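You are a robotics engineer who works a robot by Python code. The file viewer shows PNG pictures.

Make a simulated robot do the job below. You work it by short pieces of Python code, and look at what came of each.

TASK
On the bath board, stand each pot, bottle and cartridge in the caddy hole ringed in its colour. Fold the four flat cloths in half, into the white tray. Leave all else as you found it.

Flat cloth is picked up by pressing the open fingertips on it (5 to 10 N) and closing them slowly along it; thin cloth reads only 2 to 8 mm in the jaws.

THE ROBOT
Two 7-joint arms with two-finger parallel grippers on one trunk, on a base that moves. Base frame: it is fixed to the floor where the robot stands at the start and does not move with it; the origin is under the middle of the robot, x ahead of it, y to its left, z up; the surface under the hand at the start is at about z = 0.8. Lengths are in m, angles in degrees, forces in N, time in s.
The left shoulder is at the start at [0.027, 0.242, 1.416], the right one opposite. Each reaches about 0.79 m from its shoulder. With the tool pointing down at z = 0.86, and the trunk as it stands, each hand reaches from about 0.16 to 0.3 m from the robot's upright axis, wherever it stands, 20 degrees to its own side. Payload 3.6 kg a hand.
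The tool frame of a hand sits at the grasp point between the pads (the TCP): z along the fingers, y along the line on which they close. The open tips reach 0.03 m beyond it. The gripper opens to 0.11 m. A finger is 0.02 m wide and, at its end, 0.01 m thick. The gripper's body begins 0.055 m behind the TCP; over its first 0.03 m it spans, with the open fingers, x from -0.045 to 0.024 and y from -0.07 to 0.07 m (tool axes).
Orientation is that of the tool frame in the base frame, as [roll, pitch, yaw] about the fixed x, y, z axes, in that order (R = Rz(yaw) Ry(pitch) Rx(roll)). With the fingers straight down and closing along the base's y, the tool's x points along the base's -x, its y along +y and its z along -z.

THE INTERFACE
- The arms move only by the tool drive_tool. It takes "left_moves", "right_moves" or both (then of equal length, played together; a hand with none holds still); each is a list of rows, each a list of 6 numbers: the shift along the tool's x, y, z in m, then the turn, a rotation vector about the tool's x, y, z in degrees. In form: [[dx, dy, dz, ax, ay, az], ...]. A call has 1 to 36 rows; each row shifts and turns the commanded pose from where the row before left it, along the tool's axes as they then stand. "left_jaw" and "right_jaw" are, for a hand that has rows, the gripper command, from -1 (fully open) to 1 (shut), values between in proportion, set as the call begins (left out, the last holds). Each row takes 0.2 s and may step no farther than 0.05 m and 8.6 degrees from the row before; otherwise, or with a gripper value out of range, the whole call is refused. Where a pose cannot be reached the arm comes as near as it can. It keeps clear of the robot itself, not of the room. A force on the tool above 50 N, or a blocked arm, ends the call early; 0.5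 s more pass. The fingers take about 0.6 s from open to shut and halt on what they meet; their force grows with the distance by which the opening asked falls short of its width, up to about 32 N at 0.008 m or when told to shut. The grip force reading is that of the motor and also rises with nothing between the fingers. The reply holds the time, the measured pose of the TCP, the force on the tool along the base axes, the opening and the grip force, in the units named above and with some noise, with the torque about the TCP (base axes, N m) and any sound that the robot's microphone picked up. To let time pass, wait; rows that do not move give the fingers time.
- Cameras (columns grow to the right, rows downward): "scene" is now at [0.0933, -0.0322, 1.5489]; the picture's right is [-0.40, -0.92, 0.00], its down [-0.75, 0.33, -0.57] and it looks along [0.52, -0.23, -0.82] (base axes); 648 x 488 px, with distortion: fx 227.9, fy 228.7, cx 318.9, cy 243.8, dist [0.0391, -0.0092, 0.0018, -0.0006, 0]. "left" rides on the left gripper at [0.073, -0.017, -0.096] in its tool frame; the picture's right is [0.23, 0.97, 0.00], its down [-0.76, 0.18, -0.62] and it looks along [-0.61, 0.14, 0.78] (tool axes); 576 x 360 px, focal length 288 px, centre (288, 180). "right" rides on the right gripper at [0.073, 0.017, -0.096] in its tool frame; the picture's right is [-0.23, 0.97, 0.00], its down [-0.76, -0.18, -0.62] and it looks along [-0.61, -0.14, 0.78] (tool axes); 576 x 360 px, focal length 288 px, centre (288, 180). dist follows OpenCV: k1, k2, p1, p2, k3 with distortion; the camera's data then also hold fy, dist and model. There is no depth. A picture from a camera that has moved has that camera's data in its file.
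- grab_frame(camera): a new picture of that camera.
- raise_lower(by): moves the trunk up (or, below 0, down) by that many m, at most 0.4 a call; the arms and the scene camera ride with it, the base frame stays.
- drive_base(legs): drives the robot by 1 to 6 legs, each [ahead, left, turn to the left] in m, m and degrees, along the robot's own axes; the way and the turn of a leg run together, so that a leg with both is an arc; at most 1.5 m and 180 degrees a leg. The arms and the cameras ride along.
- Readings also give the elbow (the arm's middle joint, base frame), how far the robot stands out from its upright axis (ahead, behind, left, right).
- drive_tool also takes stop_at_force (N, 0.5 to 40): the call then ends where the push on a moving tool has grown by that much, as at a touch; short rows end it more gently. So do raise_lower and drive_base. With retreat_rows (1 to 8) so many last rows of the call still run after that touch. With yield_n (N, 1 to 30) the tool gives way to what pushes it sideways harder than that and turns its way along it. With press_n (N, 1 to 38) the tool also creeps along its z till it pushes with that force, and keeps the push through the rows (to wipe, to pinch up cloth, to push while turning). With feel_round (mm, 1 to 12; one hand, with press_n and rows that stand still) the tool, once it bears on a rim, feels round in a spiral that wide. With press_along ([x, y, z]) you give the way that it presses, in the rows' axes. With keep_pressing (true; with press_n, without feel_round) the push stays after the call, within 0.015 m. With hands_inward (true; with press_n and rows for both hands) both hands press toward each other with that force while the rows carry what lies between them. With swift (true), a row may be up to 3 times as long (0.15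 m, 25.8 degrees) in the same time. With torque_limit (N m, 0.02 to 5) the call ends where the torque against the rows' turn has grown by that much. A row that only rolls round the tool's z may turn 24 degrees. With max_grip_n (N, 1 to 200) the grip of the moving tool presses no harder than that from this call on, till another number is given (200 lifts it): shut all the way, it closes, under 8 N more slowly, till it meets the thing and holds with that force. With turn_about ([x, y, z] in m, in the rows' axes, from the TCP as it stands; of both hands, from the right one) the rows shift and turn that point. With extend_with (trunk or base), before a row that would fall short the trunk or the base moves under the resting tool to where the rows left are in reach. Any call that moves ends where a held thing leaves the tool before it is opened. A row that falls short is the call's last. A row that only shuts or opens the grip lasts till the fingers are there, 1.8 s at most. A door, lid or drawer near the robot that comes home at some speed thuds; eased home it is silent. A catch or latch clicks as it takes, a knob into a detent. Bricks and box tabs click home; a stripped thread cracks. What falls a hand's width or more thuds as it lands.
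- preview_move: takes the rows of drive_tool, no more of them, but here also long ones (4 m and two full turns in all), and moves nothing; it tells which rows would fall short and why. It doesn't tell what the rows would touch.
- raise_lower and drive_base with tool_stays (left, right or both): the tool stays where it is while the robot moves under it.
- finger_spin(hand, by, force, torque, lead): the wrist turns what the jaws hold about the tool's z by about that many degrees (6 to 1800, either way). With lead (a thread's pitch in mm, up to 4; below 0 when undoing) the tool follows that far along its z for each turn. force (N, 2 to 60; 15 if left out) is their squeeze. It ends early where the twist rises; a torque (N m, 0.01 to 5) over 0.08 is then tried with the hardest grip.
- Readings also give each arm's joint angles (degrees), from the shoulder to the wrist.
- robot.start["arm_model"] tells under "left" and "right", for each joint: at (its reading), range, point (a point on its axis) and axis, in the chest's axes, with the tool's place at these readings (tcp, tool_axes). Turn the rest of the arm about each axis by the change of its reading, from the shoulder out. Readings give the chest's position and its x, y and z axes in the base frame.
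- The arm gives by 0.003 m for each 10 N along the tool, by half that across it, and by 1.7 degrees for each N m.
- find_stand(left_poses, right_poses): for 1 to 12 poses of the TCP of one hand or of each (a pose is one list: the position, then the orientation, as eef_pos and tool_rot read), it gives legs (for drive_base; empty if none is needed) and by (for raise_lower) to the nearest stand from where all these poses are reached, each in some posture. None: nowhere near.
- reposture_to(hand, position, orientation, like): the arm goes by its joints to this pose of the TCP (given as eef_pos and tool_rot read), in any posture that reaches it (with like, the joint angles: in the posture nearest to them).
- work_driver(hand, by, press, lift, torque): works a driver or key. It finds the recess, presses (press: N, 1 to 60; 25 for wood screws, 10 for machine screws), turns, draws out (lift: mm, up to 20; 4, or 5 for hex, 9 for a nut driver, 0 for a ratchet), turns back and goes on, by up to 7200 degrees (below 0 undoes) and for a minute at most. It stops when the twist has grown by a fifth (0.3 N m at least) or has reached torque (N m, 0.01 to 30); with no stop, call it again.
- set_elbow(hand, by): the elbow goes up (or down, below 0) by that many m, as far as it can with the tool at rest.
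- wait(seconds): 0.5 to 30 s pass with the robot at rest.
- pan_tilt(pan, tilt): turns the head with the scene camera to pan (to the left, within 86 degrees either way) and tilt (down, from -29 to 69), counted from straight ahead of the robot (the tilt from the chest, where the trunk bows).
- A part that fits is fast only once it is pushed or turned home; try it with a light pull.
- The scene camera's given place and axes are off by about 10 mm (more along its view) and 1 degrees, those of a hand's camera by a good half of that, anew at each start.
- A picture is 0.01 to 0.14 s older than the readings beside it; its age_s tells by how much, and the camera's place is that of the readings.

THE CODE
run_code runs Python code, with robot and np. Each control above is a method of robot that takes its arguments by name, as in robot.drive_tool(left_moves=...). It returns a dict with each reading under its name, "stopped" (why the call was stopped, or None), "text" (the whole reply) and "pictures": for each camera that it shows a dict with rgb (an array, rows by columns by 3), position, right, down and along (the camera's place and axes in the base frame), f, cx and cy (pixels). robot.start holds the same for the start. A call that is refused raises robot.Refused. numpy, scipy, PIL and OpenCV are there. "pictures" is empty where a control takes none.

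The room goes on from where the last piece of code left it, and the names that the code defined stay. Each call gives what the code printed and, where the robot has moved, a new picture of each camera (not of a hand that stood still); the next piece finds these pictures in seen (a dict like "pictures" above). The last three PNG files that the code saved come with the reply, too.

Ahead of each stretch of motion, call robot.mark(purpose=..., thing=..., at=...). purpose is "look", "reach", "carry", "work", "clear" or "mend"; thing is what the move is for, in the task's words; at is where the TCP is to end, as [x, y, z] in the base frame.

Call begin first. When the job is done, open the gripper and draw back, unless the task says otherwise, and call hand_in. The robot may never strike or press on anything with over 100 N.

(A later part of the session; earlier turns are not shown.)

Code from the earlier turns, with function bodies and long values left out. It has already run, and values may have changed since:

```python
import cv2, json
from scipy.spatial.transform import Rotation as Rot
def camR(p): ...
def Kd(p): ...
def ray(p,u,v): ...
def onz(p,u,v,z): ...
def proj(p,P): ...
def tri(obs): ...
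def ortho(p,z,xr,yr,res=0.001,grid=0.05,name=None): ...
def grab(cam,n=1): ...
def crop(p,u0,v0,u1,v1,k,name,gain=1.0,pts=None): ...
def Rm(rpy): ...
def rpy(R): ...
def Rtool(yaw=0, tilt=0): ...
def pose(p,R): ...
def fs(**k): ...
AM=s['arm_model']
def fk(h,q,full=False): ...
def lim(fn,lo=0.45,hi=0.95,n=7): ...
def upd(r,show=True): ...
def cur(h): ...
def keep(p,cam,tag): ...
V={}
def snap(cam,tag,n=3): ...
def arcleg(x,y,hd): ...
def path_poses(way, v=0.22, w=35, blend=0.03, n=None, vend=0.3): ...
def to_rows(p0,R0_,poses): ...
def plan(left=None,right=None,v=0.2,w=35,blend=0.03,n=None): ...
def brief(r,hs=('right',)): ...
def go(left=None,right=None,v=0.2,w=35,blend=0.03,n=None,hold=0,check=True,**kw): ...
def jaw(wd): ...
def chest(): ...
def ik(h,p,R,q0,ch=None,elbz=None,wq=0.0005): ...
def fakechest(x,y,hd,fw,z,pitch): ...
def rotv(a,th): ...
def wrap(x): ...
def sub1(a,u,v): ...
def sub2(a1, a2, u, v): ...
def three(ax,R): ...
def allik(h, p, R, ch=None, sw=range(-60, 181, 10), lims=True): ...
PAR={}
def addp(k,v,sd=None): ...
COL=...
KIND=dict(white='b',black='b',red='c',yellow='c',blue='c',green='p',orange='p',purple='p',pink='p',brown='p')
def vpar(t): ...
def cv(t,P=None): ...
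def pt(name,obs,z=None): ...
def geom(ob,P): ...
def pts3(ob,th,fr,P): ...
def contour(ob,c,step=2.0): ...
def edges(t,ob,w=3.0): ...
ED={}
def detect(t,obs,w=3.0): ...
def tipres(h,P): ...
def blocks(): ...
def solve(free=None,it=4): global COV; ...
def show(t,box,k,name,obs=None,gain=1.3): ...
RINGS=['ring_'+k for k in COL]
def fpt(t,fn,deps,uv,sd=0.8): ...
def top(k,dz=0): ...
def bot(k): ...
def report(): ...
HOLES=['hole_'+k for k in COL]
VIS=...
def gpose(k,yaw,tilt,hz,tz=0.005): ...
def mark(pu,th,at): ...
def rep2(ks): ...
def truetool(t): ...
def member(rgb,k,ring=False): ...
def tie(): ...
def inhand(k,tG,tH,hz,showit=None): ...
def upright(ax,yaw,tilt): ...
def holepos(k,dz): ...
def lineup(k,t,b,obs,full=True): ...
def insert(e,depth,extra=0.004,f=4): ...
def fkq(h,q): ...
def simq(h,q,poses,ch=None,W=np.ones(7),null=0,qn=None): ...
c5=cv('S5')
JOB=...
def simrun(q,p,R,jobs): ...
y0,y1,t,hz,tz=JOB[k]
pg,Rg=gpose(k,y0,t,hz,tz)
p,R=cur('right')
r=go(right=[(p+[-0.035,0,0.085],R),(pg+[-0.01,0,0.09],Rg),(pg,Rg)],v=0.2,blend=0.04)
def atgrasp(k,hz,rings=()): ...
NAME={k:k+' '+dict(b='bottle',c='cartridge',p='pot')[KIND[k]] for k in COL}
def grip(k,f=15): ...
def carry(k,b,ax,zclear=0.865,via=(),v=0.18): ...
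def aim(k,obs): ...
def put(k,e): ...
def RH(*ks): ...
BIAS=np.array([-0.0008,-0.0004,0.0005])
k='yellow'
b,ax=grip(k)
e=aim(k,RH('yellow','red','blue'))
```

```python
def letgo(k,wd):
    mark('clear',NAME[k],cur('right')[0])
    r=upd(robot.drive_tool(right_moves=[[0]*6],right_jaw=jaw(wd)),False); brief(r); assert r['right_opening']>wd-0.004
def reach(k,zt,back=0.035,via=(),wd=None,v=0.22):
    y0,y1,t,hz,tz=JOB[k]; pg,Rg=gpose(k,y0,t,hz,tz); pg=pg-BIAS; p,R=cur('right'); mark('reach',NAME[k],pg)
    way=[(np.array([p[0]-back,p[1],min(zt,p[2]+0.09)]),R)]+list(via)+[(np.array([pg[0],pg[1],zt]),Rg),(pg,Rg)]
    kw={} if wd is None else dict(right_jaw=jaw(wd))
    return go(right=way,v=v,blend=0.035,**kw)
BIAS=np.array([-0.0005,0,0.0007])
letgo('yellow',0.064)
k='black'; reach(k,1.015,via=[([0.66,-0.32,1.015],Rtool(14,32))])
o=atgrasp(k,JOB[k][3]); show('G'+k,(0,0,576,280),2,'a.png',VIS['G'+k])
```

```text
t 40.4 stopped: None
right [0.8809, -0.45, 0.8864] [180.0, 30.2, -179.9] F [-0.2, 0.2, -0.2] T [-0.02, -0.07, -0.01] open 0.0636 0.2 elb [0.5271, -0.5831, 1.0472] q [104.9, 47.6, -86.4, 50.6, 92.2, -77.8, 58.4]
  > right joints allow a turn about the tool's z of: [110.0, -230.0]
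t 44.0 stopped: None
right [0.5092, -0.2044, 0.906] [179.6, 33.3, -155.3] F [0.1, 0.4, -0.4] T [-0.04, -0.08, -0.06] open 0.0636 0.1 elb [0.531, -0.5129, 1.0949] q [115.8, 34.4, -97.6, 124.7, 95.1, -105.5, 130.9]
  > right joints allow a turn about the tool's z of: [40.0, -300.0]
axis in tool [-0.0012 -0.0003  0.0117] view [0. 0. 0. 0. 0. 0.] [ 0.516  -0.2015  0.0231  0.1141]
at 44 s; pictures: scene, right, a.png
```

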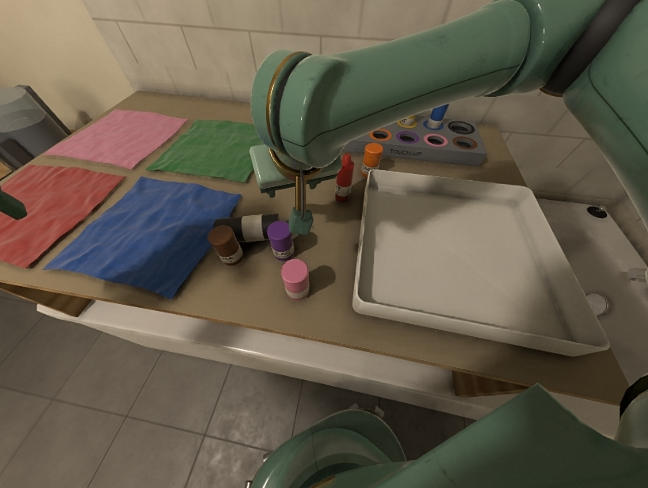

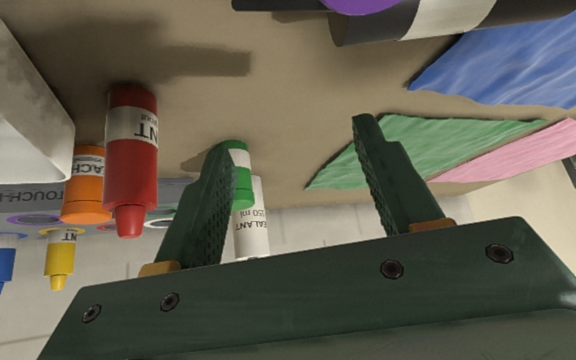

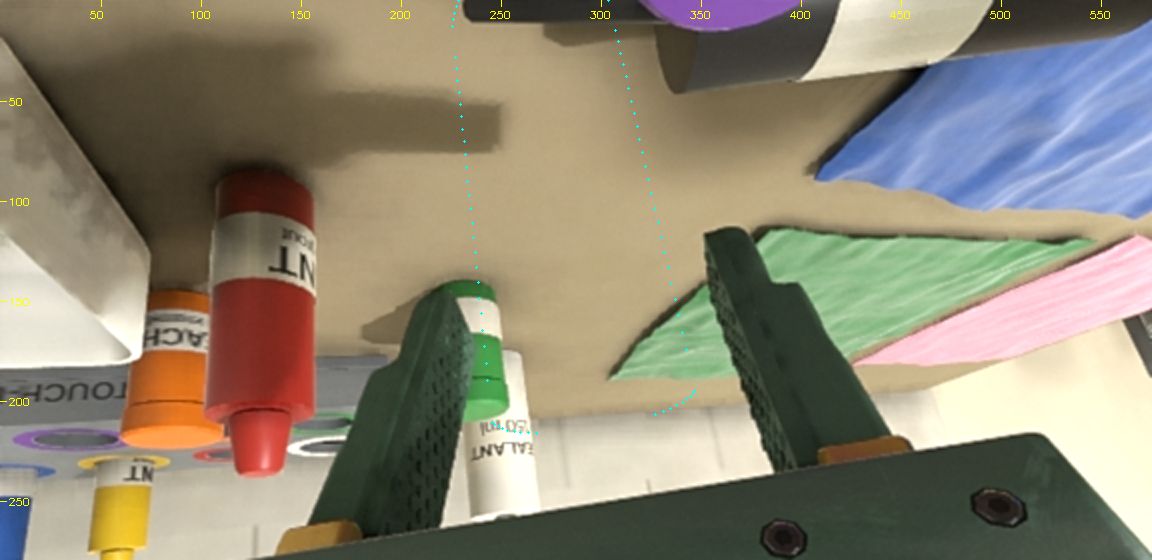

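```python
S6=snap('scene','S6',5)
VIS.pop('Gblack'); ED.pop(('Gblack','it_black'),None)
V['X1']=V.pop('Gblack'); 
show('S6',(190,150,370,310),6,'a.png',['it_pink','it_purple','it_brown','it_red','it_orange'],1.6)
show('X1',(0,0,576,280),2,'b.png',['it_pink','it_purple','it_brown','it_red','it_orange','it_green','it_white'])
ortho(cv('S6'),0.824,(0.35,0.65),(-0.3,0.05),0.0004,name='c.png')
```

```text
at 44 s; pictures: a.png, b.png, c.png
```

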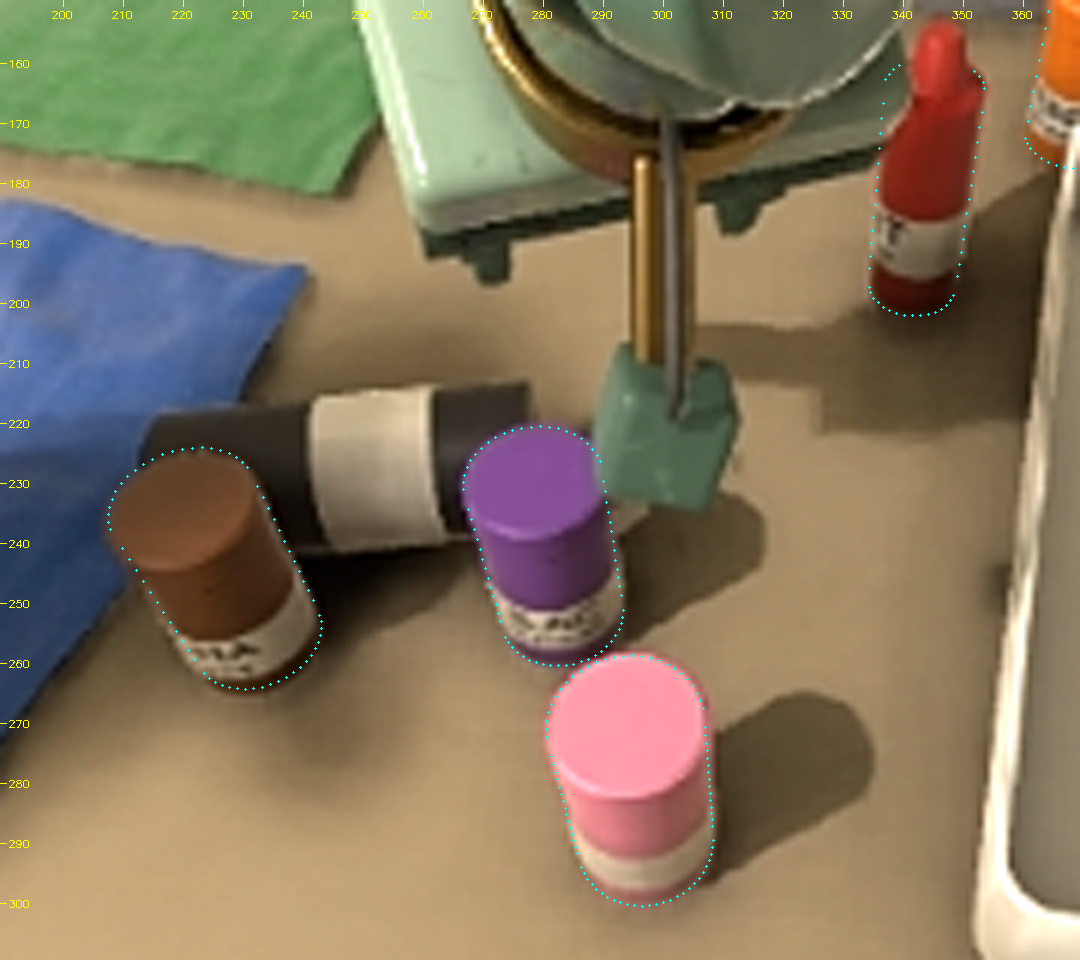

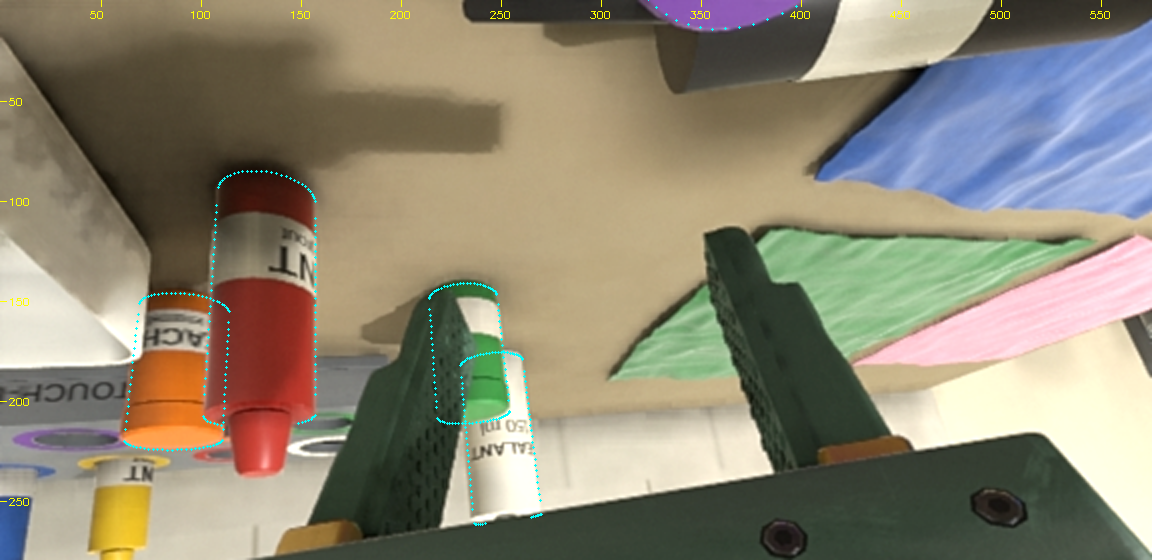

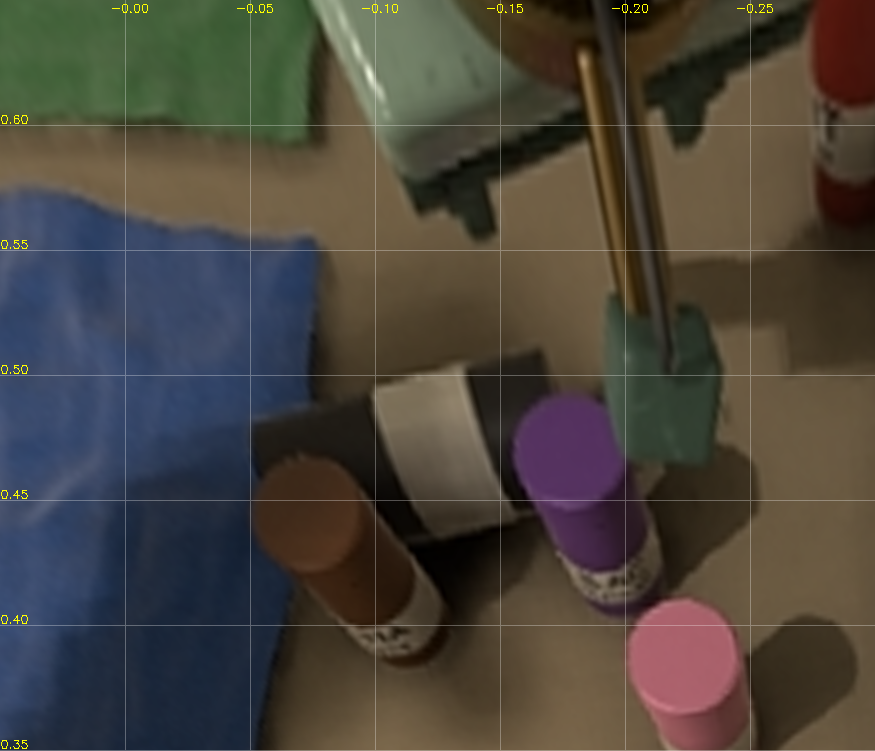

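```python
def path_poses(way,v=0.22,w=35,blend=0.03,n=None,acc=0.35):
    # way: (p,R[,speed limit at this point[,speed on the leg after it]])
    P=[np.array(a[0],float) for a in way]; Rs=[Rot.from_matrix(a[1]) for a in way]
    L=[max(np.linalg.norm(P[i+1]-P[i]),np.degrees((Rs[i+1]*Rs[i].inv()).magnitude())*v/w,1e-6) for i in range(len(P)-1)]
    cum=np.r_[0,np.cumsum(L)]; T=cum[-1]
    def lin(s_):
        i=int(min(max(np.searchsorted(cum,s_,side='right')-1,0),len(L)-1)); f=(s_-cum[i])/L[i]
        return P[i]+f*(P[i+1]-P[i]), Rot.from_rotvec(f*(Rs[i+1]*Rs[i].inv()).as_rotvec())*Rs[i]
    def at(s_):
        for j in range(1,len(P)-1):
            bj=blend[j-1] if hasattr(blend,'__len__') else blend
            b=min(bj,L[j-1]*0.5,L[j]*0.5)
            if abs(s_-cum[j])<b:
                t=(s_-cum[j]+b)/(2*b); p0,r0=lin(cum[j]-b); p2,r2=lin(cum[j]+b)
                p=(1-t)**2*p0+2*t*(1-t)*P[j]+t*t*p2
                rv=(1-t)**2*(r0*Rs[j].inv()).as_rotvec()+t*t*(r2*Rs[j].inv()).as_rotvec()
                return p,Rot.from_rotvec(rv)*Rs[j]
        return lin(s_)
    S=np.linspace(0,T,400); vm=np.full(400,float(v))
    vm=np.minimum(vm,np.sqrt(0.03**2+2*acc*S)); vm=np.minimum(vm,np.sqrt(0.015**2+2*acc*0.6*(T-S)))
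    for j,a in enumerate(way):
        if len(a)>2 and a[2]: vm=np.minimum(vm,np.sqrt(a[2]**2+2*acc*np.abs(S-cum[j])))
        if len(a)>3 and j<len(L): vm=np.minimum(vm,np.sqrt(a[3]**2+2*acc*np.maximum(0,np.maximum(cum[j]-S,S-cum[j+1]))))
    tt=np.r_[0,np.cumsum(np.diff(S)/(.5*(vm[1:]+vm[:-1])))]
    if n is None: n=max(1,int(np.ceil(tt[-1]/0.2)))
    ss=np.interp(np.arange(1,n+1)/n*tt[-1],tt,S)
    return [(p,r.as_matrix()) for p,r in (at(x) for x in ss)]
def reach(k,via=(),wd=None,v=0.22,pre=0.09,end=0.0):
    y0,y1,t,hz,tz=JOB[k]; pg,Rg=gpose(k,y0,t,hz,tz); pg=pg-BIAS; mark('reach',NAME[k],pg)
    way=list(via)+[(pg-Rg[:,2]*pre,Rg,0.06,0.09),(pg-Rg[:,2]*end,Rg)]
    kw={} if wd is None else dict(right_jaw=jaw(wd))
    return go(right=way,v=v,blend=[0.035]*len(via)+[0.015],**kw)
k='red'; JOB[k]=(15,5,35,.071,.005)
reach(k,via=[([0.52,-0.24,0.955],Rtool(21,34))],wd=0.07)
o=atgrasp(k,JOB[k][3],['it_orange','it_green']); show('G'+k,(0,0,576,280),2,'a.png',VIS['G'+k])
```

```text
t 46.7 stopped: None
right [0.5985, -0.2924, 0.8751] [-179.9, 35.0, -165.1] F [-0.1, 0.2, -0.2] T [-0.02, -0.08, -0.04] open 0.0696 0.0 elb [0.5201, -0.607, 1.0641] q [110.5, 52.0, -99.2, 123.4, 84.0, -99.6, 121.4]
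  > right joints allow a turn about the tool's z of: [50.0, -290.0]
axis in tool [0.0016 0.0004 0.0055] view [-0.0002  0.0004  0.0008  0.0018 -0.0008  0.0004] [ 0.6    -0.291   0.0163  0.0865]
at 47 s; pictures: scene, right, a.png
```

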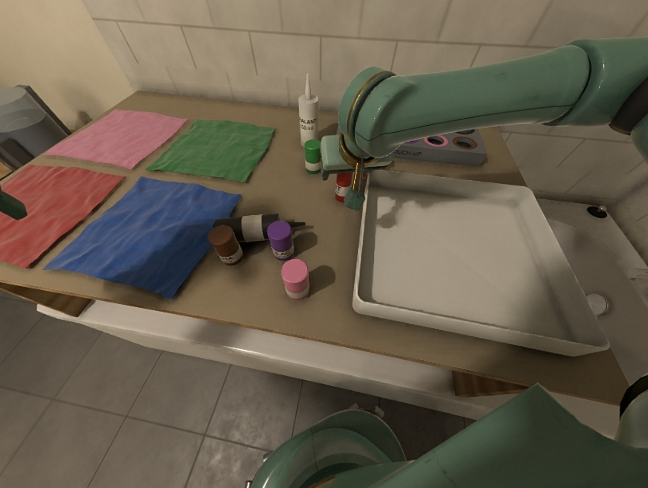

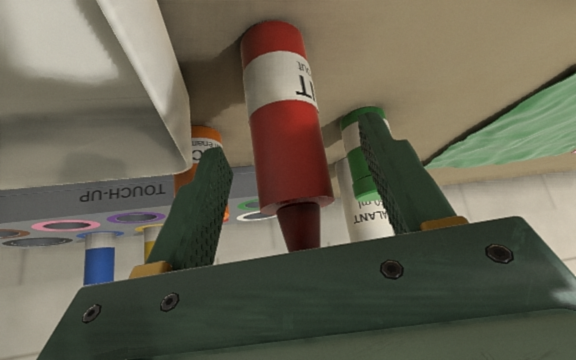

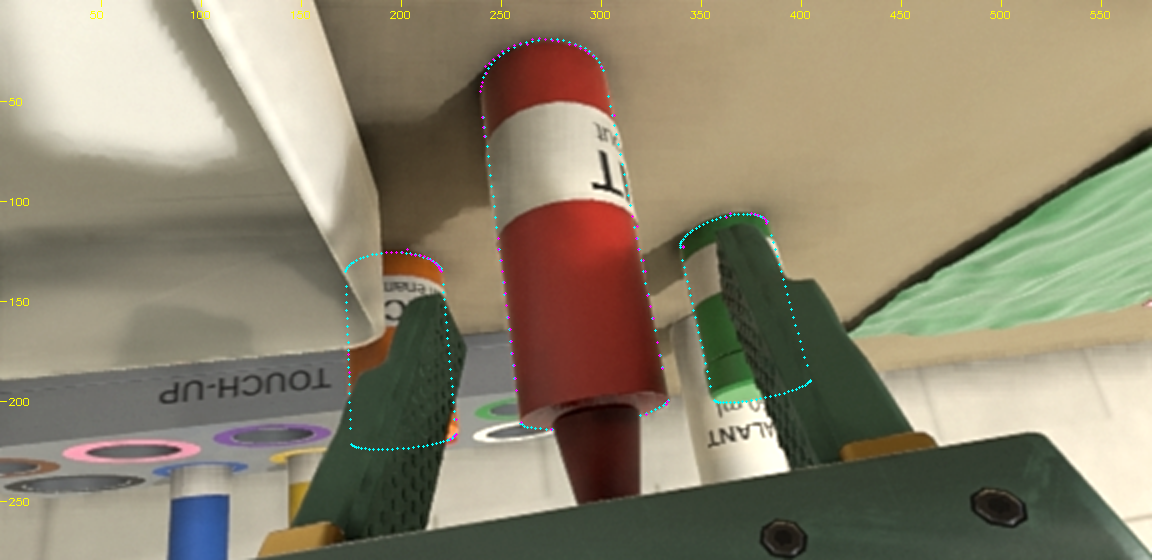

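```python
def carry(k,b,ax,zclear=0.9,via=(),v=0.2,zend=None):
    p,R=cur('right'); Rp=upright(ax,JOB[k][1],JOB[k][2]); q=holepos(k,0.008)-Rp@b-BIAS
    up=zclear-PAR['zb'][0]; up2=(zend or zclear)-PAR['zb'][0]; mark('carry',NAME[k],q)
    way=[(p+[0,0,up],R,0.1)]+[(np.array([x,y,p[2]+up]),Rp) for x,y in via]+[(np.array([q[0],q[1],p[2]+up2]),Rp,0.05,0.08),(q,Rp)]
    go(right=way,v=v,blend=[0.025]+[0.03]*len(via)+[0.015]); snap('right','P'+k)
k='red'; b,ax=grip(k); carry(k,b,ax,0.9,zend=0.875)
e=aim(k,RH('yellow','red','white')); show('P'+k,(60,0,576,200),2,'a.png',RINGS+HOLES)
d=put(k,e)
```

```text
t 49.2 stopped: None
right [0.5982, -0.292, 0.8755] [-179.8, 34.7, -165.0] F [-1.0, -0.7, 1.8] T [-0.04, -0.03, -0.02] open 0.032 15.4 elb [0.5199, -0.6062, 1.0651] q [110.5, 51.8, -99.1, 123.1, 84.5, -99.6, 121.2]
  > right joints allow a turn about the tool's z of: [50.0, -290.0]
in hand: base [0.0426 0.     0.0638] was [0.0424 0.0004 0.0636] axis turn [-0.  -0.2  0. ] n 46
t 52.7 stopped: None
right [0.8879, -0.3796, 0.9186] [-179.9, 35.7, -174.6] F [0.3, 0.4, -1.0] T [-0.04, -0.04, -0.03] open 0.0319 14.9 elb [0.533, -0.5449, 1.058] q [107.6, 40.6, -87.0, 48.8, 88.4, -75.1, 58.3]
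  > right joints allow a turn about the tool's z of: [110.0, -230.0]
in hand: base [ 0.0417 -0.      0.0641] was [0.0424 0.0004 0.0637] axis turn [ 0.   0.2 -0. ] n 37
to hole [-0.0023 -0.0014 -0.0094] view [-0.      0.0004  0.0007 -0.0005  0.0003  0.0009] lean [-0.8 -0. ]
t 55.6 stopped: stopped in row 12 (right hand): the force on the tool changed by as much as was asked; the commanded pose now lies on the row's line, as far along as the tool got
right [0.8856, -0.3811, 0.8856] [-179.9, 35.6, -174.7] F [0.3, 0.2, -0.5] T [0.0, -0.04, -0.02] open 0.0319 14.6 elb [0.532, -0.55, 1.043] q [104.1, 41.5, -87.1, 50.4, 85.8, -71.5, 59.2]
  > right joints allow a turn about the tool's z of: [110.0, -230.0]
  > stopped in row 12 (right hand): the force on the tool changed by as much as was asked; the commanded pose now lies on the row's line, as far along as the tool got
depth in hole 0.0236
at 56 s; pictures: scene, right, a.png
```

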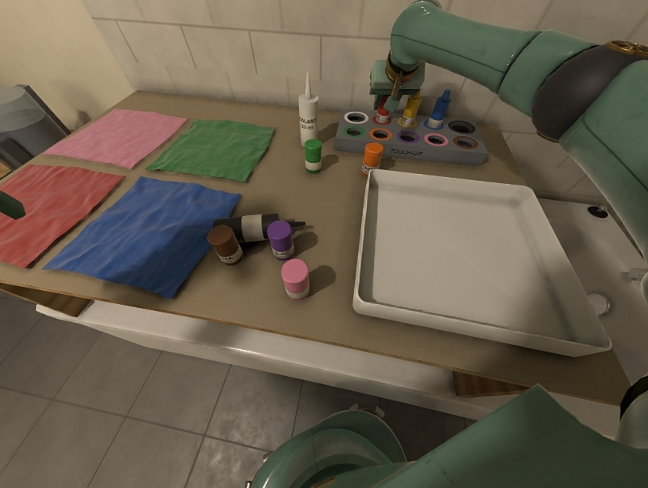

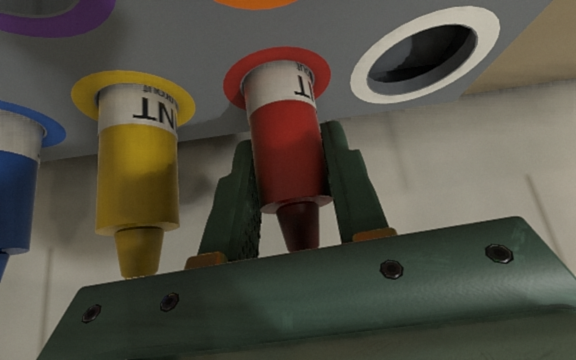

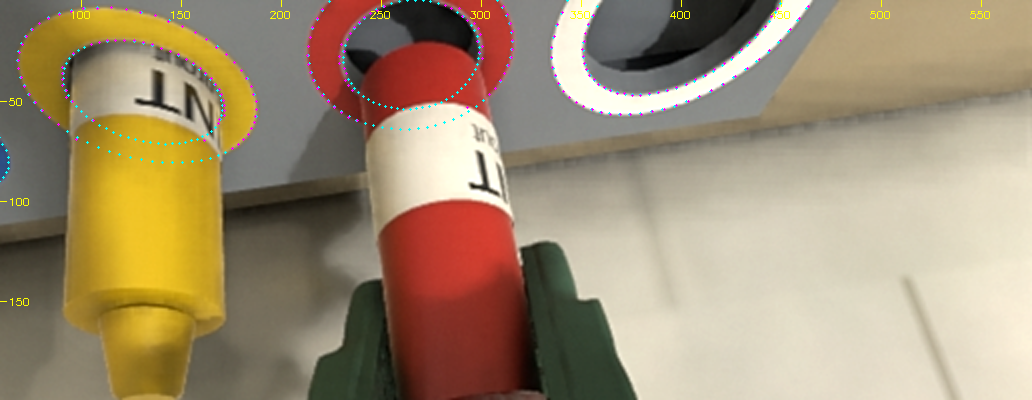

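```python
def away(d=0.085):
    p,R=cur('right'); return (p-R[:,2]*d,R,0.1)
_plan=plan
START={}
def plan(left=None,right=None,v=0.2,w=35,blend=0.03,n=None):
    W={h:[START.pop(h) if h in START else cur(h)]+list(x) for h,x in(('left',left),('right',right)) if x}
    if n is None: n=max(len(path_poses(x,v,w,blend)) for x in W.values())
    return {h+'_moves':to_rows(*x[0],path_poses(x,v,w,blend,n)) for h,x in W.items()}
letgo('red',0.054)
k='white'; JOB[k]=(22,14,43,.097,.013)
y0,y1,t,hz,tz=JOB[k]; pg,Rg=gpose(k,y0,t,hz,tz); pg=pg-BIAS; mark('reach',NAME[k],pg)
r=go(right=[away(0.09),(pg-Rg[:,2]*0.085,Rg)],v=0.2,blend=0.025)
snap('right','Awhite'); VIS['Awhite']=['it_white']+RH('white','green')
for w in(4,2): detect('Awhite',VIS['Awhite'],w); solve(None if w==2 else ['v_Awhite'],2)
rep2(['it_white','v_Awhite']); show('Awhite',(0,0,576,280),2,'a.png',VIS['Awhite'])
```

```text
t 56.4 stopped: None
right [0.8856, -0.3808, 0.8845] [-179.9, 35.6, -174.6] F [0.2, 0.3, -0.3] T [-0.03, -0.06, -0.03] open 0.054 0.1 elb [0.5321, -0.5491, 1.0429] q [104.0, 41.4, -87.0, 50.2, 85.8, -71.4, 59.1]
  > right joints allow a turn about the tool's z of: [110.0, -230.0]
t 59.0 stopped: None
right [0.7423, -0.2102, 0.9686] [179.9, 42.6, -158.2] F [0.1, 0.0, -0.4] T [0.0, -0.1, -0.04] open 0.054 0.1 elb [0.533, -0.5321, 1.0751] q [111.0, 38.1, -86.6, 85.3, 82.4, -86.4, 84.5]
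  > right joints allow a turn about the tool's z of: [90.0, -250.0]
it_white [ 0.804  -0.1862  0.0237  0.1137] +- [0.0017 0.0009 0.0003 0.0012]
v_Awhite [-0.0009  0.0006  0.0014 -0.0008 -0.0002  0.0001] +- [0.0012 0.0011 0.0011 0.0026 0.0025 0.0027]
at 59 s; pictures: scene, right, a.png
```

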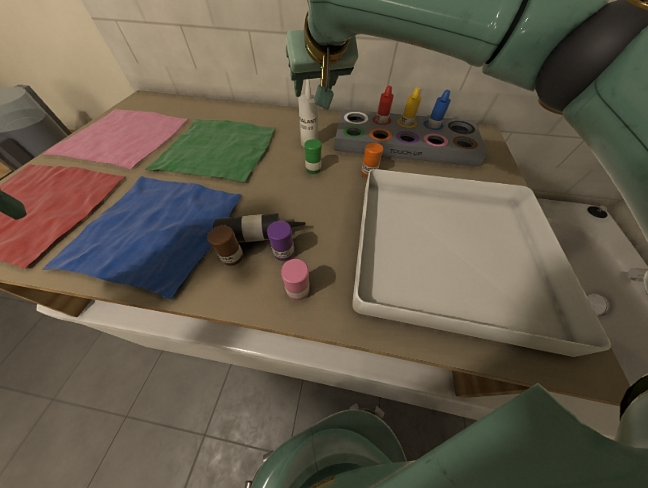

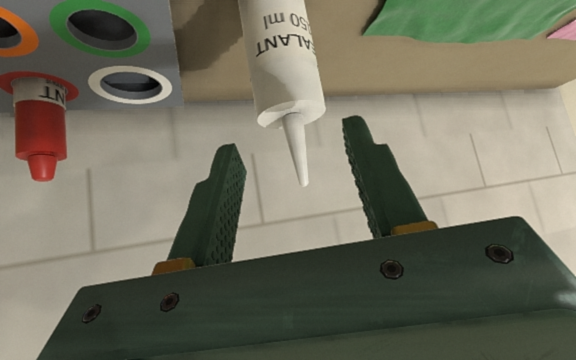

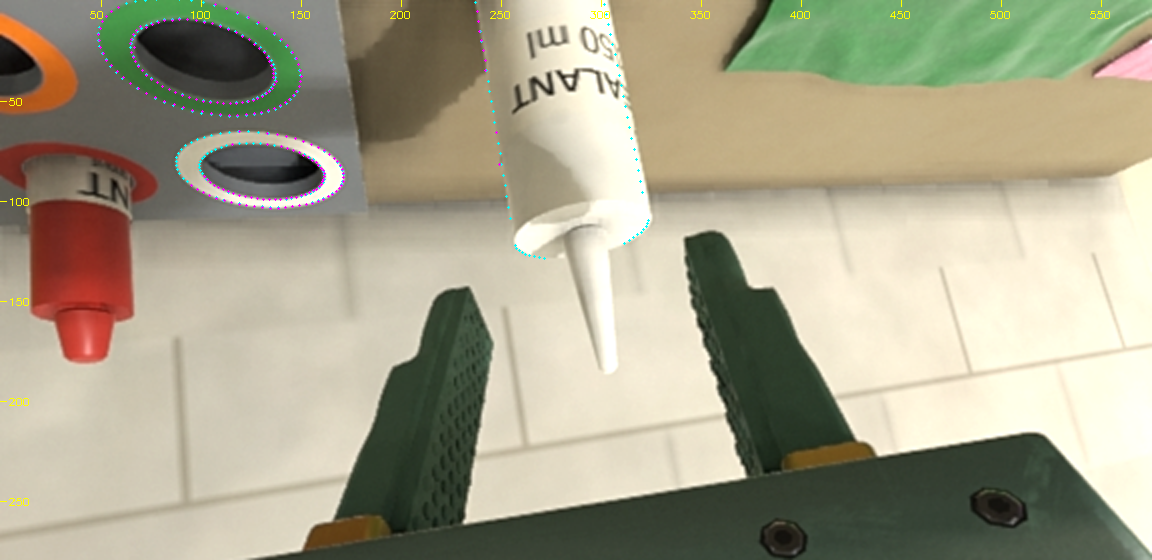

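```python
a=PAR['it_white']; zs=np.arange(0.85,1.0,.001); e=np.linalg.norm(proj(cv('Awhite'),np.c_[zs*0+a[0],zs*0+a[1],zs])-(304.3,185.5),axis=1); print('tip h',zs[e.argmin()]-PAR['zb'][0],e.min())
pg,Rg=gpose(k,y0,t,hz,tz); pg=pg-BIAS; mark('reach',NAME[k],pg)
r=go(right=[(pg-Rg[:,2]*0.025,Rg)],v=0.08,right_jaw=jaw(0.078))
r=go(right=[(pg,Rg)],v=0.025,stop_at_force=2.5)
o=atgrasp(k,hz,RH('white','green')); show('G'+k,(0,0,576,280),2,'a.png',VIS['G'+k])
```

```text
tip h 0.1637342301906124 1.4985011400559334
t 60.4 stopped: None
right [0.7809, -0.1956, 0.9238] [-179.9, 43.0, -158.0] F [0.3, -0.1, -0.2] T [0.01, -0.07, -0.03] open 0.0779 0.0 elb [0.5342, -0.505, 1.0537] q [106.7, 33.2, -88.1, 73.1, 76.6, -76.0, 76.8]
  > right joints allow a turn about the tool's z of: [100.0, -250.0]
t 62.0 stopped: None
right [0.7966, -0.1901, 0.9051] [-179.9, 43.1, -158.0] F [-0.1, 0.0, -0.2] T [-0.01, -0.1, -0.04] open 0.0779 0.1 elb [0.5331, -0.4912, 1.044] q [104.6, 30.6, -87.8, 66.9, 74.8, -71.9, 73.0]
  > right joints allow a turn about the tool's z of: [100.0, -240.0]
axis in tool [0.001  0.0007 0.0109] view [ 0.0005  0.0005 -0.0001 -0.0007 -0.0008 -0.0003] [ 0.8031 -0.1866  0.024   0.1134]
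at 62 s; pictures: scene, right, a.png
```

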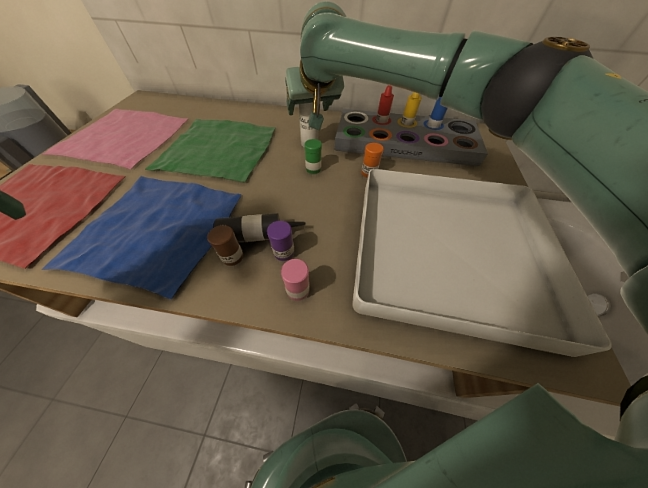

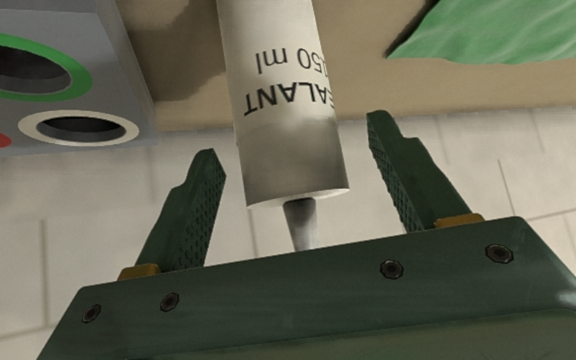

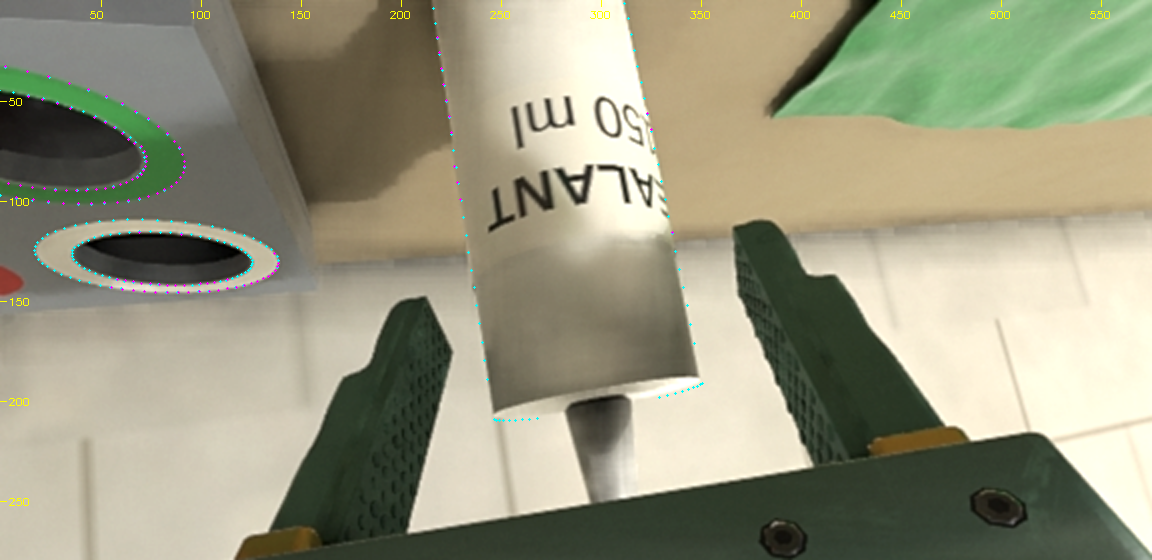

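```python
k='white'
mark('reach',NAME[k],cur('right')[0])
r=upd(robot.drive_tool(right_moves=[[0]*6],right_jaw=1,max_grip_n=20),False); brief(r)
assert abs(r['right_opening']-0.047)<0.004
snap('right','Hwhite',2)
def shift(t1,t2,box):
    u0,v0,u1,v1=box; g=lambda t:cv2.resize(cv2.cvtColor(V[t]['rgb'],cv2.COLOR_RGB2GRAY),None,fx=4,fy=4,interpolation=cv2.INTER_CUBIC).astype(np.float32)
    A=g(t1)[v0*4:v1*4,u0*4:u1*4]; B=g(t2)[(v0-12)*4:(v1+12)*4,(u0-12)*4:(u1+12)*4]
    m=cv2.matchTemplate(B,A,cv2.TM_CCOEFF_NORMED); _,mx,_,loc=cv2.minMaxLoc(m); return np.array(loc)/4-12,round(mx,2)
print(shift('Gwhite','Hwhite',(250,40,315,115)),shift('Gwhite','Hwhite',(265,185,330,225)))
pG,RG=truetool('Gwhite'); a=PAR['it_white']; b=RG.T@(np.array([a[0],a[1],PAR['zb'][0]])-pG); ax=RG.T@[0,0,1.]; print(b,ax); b[1]=0; ax[1]=0
START['right']=V['Gwhite']['tcp']
carry(k,b,ax,0.865,v=0.15)
print(shift('Gwhite','Pwhite',(250,40,315,115)),shift('Gwhite','Pwhite',(265,185,330,225)))
snap('scene','S7',5)
show('P'+k,(0,0,576,280),2,'a.png',RINGS+HOLES); show('S7',(320,60,440,160),9,'b.png',RINGS)
```

```text
t 63.6 stopped: None
right [0.7962, -0.1898, 0.9056] [179.7, 43.4, -158.3] F [-0.9, -0.7, 2.2] T [0.01, -0.05, -0.02] open 0.0471 19.8 elb [0.533, -0.4911, 1.043] q [104.4, 30.8, -87.7, 67.1, 74.3, -71.5, 73.2]
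  > right joints allow a turn about the tool's z of: [100.0, -240.0]
(array([-1.75, -1.25]), 0.99) (array([-0.75, -1.25]), 0.99)
[0.0673 0.0009 0.0817] [-0.6836 -0.0023 -0.7299]
t 66.3 stopped: None
right [0.8891, -0.31, 0.9455] [179.4, 43.1, -166.3] F [0.4, 0.4, -2.4] T [-0.05, -0.05, -0.07] open 0.0471 19.7 elb [0.5339, -0.519, 1.056] q [106.5, 35.8, -81.6, 49.3, 80.9, -69.2, 53.6]
  > right joints allow a turn about the tool's z of: [120.0, -220.0]
(array([-2.  , -1.25]), 0.94) (array([-0.5 , -1.25]), 0.95)
at 66 s; pictures: scene, right, a.png, b.png
```

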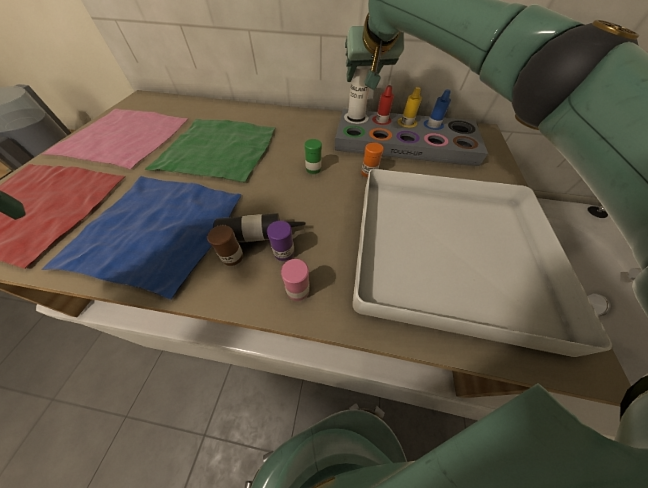

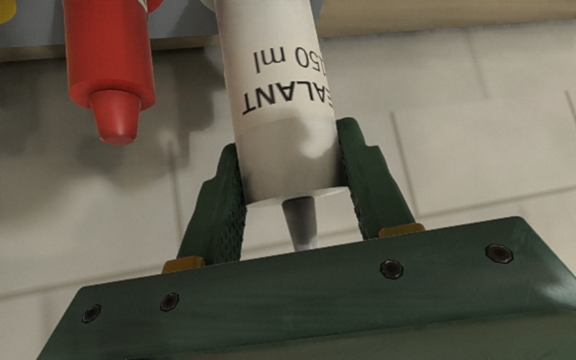

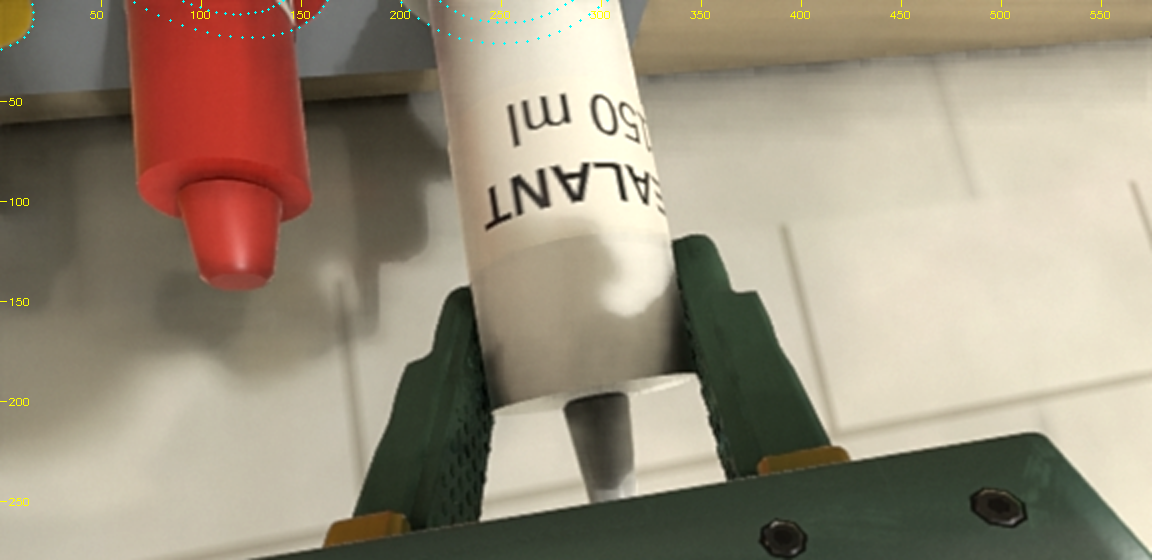

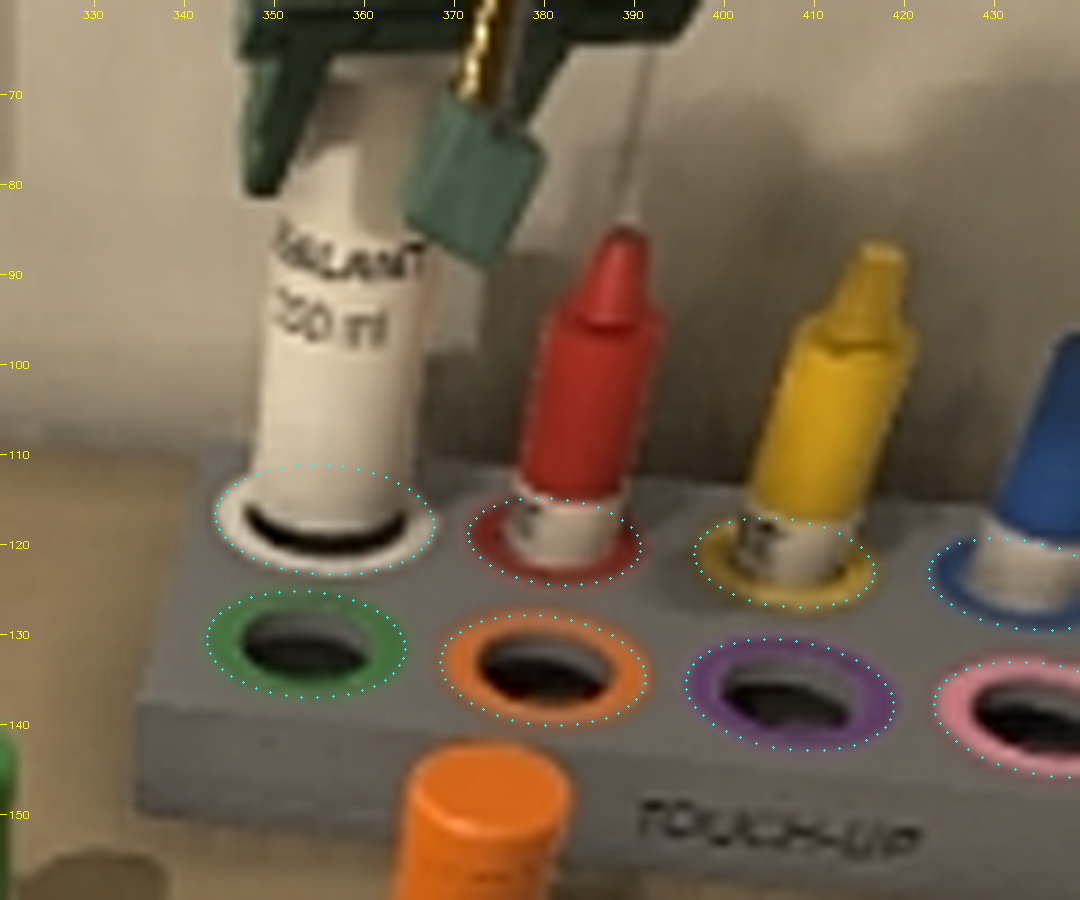

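```python
p,R=cur('right'); e=holepos(k,0)-(p+BIAS*[0,1,1]+R@b); print(e)
d=put(k,e)
```

```text
[-0.001  -0.0008 -0.0074]
t 68.8 stopped: stopped in row 10 (right hand): the force on the tool changed by as much as was asked; the commanded pose now lies on the row's line, as far along as the tool got
right [0.8878, -0.3103, 0.9159] [179.6, 43.4, -166.2] F [0.5, -0.1, -0.3] T [-0.04, -0.14, -0.04] open 0.0471 19.3 elb [0.5339, -0.5229, 1.046] q [104.9, 36.7, -85.0, 51.0, 79.4, -64.9, 55.3]
  > right joints allow a turn about the tool's z of: [120.0, -220.0]
  > stopped in row 10 (right hand): the force on the tool changed by as much as was asked; the commanded pose now lies on the row's line, as far along as the tool got
depth in hole 0.0222
at 69 s; pictures: scene, right
```

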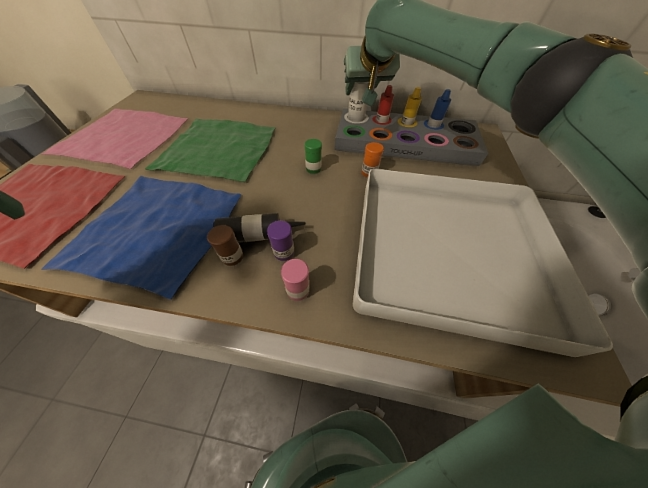

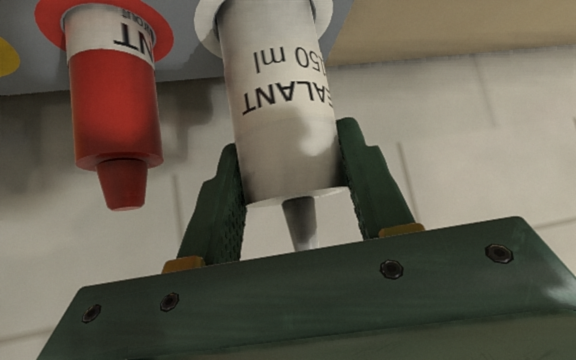

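```python
letgo('white',0.064)
k='green'
reach(k,via=[away(0.085)],pre=0.075)
o=atgrasp(k,JOB[k][3],[]); show('G'+k,(0,0,576,280),2,'a.png',VIS['G'+k])
```

```text
t 69.4 stopped: None
right [0.8877, -0.3098, 0.9161] [179.7, 43.4, -166.1] F [0.0, 0.0, -0.1] T [-0.01, -0.07, -0.03] open 0.064 0.0 elb [0.5339, -0.5229, 1.046] q [104.9, 36.6, -85.0, 50.9, 79.4, -65.0, 55.3]
  > right joints allow a turn about the tool's z of: [120.0, -220.0]
t 73.0 stopped: None
right [0.6866, -0.2152, 0.8644] [-179.9, 25.8, -159.7] F [0.1, 0.0, -0.4] T [0.0, -0.06, -0.01] open 0.064 0.1 elb [0.5341, -0.5238, 1.0449] q [105.0, 36.7, -90.5, 87.5, 92.7, -91.1, 90.7]
  > right joints allow a turn about the tool's z of: [80.0, -260.0]
axis in tool [0.     0.0004 0.0122] view [-0.      0.0002  0.0001  0.0001  0.      0.    ] [ 0.6914 -0.2128  0.0186  0.0679]
at 73 s; pictures: scene, right, a.png
```

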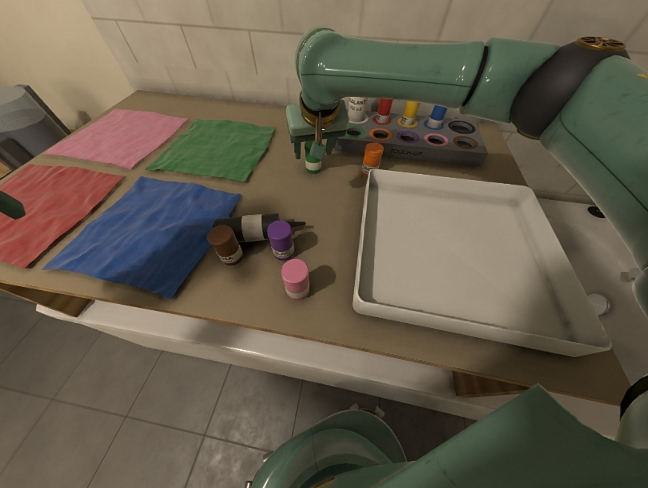

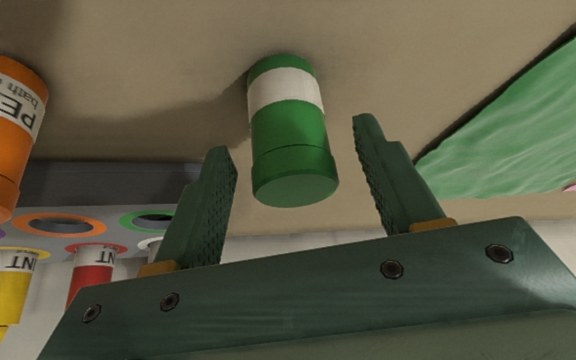

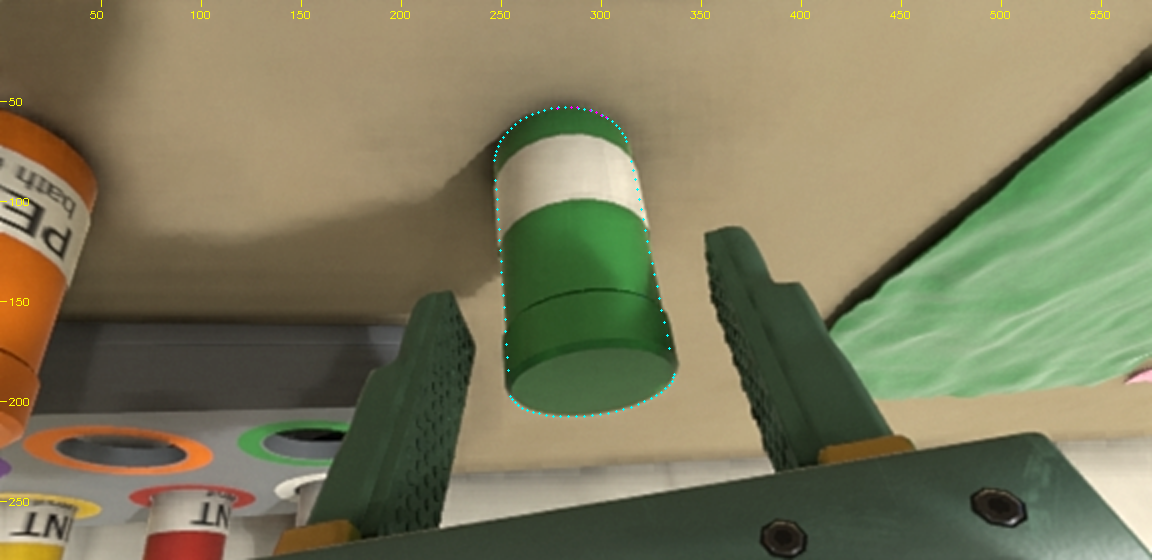

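```python
def member(rgb,k,ring=False):
    g=rgb/np.array([1.0,0.95,0.86]); l=g.mean(-1); ch=(g-l[...,None]); sat=np.linalg.norm(ch,axis=-1)/(l+8)
    if k=='white': return (sat<.14)&(l>(130 if ring else 95))
    if k=='black': return (l<(62 if ring else 45))&(sat<.3)
    c=np.array(COL[k]); c=c-c.mean(); cs=(ch@c)/np.linalg.norm(c)/(np.linalg.norm(ch,axis=-1)+1e-6)
    return (cs>.86)&(sat>dict(brown=.33,yellow=.42,orange=.45,green=.2).get(k,.2))
detect('Ggreen',['it_green'],2); solve(['v_Ggreen','it_green'],2); print(PAR['it_green'],len(ED['Ggreen','it_green']['th']))
def pickplace(k,obs,zclear,zend=None,via=()):
    b,ax=grip(k); START['right']=V['G'+k]['tcp']; carry(k,b,ax,zclear,via=via,zend=zend)
    e=aim(k,obs); show('P'+k,(60,0,576,200),2,'a.png',RINGS+HOLES); return put(k,e)
d=pickplace('green',RH('green','orange')+['ring_red'],0.865)
```

```text
[ 0.6914 -0.2128  0.0186  0.0678] 60
t 75.0 stopped: None
right [0.6864, -0.2156, 0.8647] [179.7, 26.1, -159.9] F [0.4, 0.3, -0.3] T [0.0, -0.09, -0.01] open 0.0394 12.4 elb [0.534, -0.526, 1.044] q [104.8, 37.1, -90.3, 88.0, 92.2, -90.7, 90.9]
  > right joints allow a turn about the tool's z of: [80.0, -260.0]
in hand: base [0.024  0.0002 0.0611] was [0.0235 0.0006 0.0612] axis turn [-0.1 -0.3  0.1] n 58
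t 77.5 stopped: None
right [0.8147, -0.307, 0.906] [179.6, 26.2, -170.4] F [0.1, 0.7, -1.1] T [-0.09, -0.04, -0.04] open 0.0394 12.3 elb [0.534, -0.5339, 1.0572] q [107.6, 38.7, -86.0, 61.4, 96.7, -89.2, 71.0]
  > right joints allow a turn about the tool's z of: [100.0, -240.0]
in hand: base [0.0238 0.0002 0.0613] was [0.0235 0.0006 0.0612] axis turn [-0.1 -0.3  0.1] n 39
to hole [-0.0008 -0.     -0.0079] view [-0.      0.0004  0.0005  0.0006 -0.0005 -0.0008] lean [-0.1 -0.4]
t 80.3 stopped: stopped in row 12 (right hand): the force on the tool changed by as much as was asked; the commanded pose now lies on the row's line, as far along as the tool got
right [0.8134, -0.3069, 0.8748] [179.6, 26.2, -170.4] F [-0.1, 0.2, -0.3] T [-0.05, -0.07, -0.02] open 0.0394 12.6 elb [0.534, -0.5353, 1.0421] q [104.3, 38.9, -86.1, 61.9, 93.7, -85.6, 70.9]
  > right joints allow a turn about the tool's z of: [100.0, -240.0]
  > stopped in row 12 (right hand): the force on the tool changed by as much as was asked; the commanded pose now lies on the row's line, as far along as the tool got
depth in hole 0.0233
at 80 s; pictures: scene, right, a.png
```

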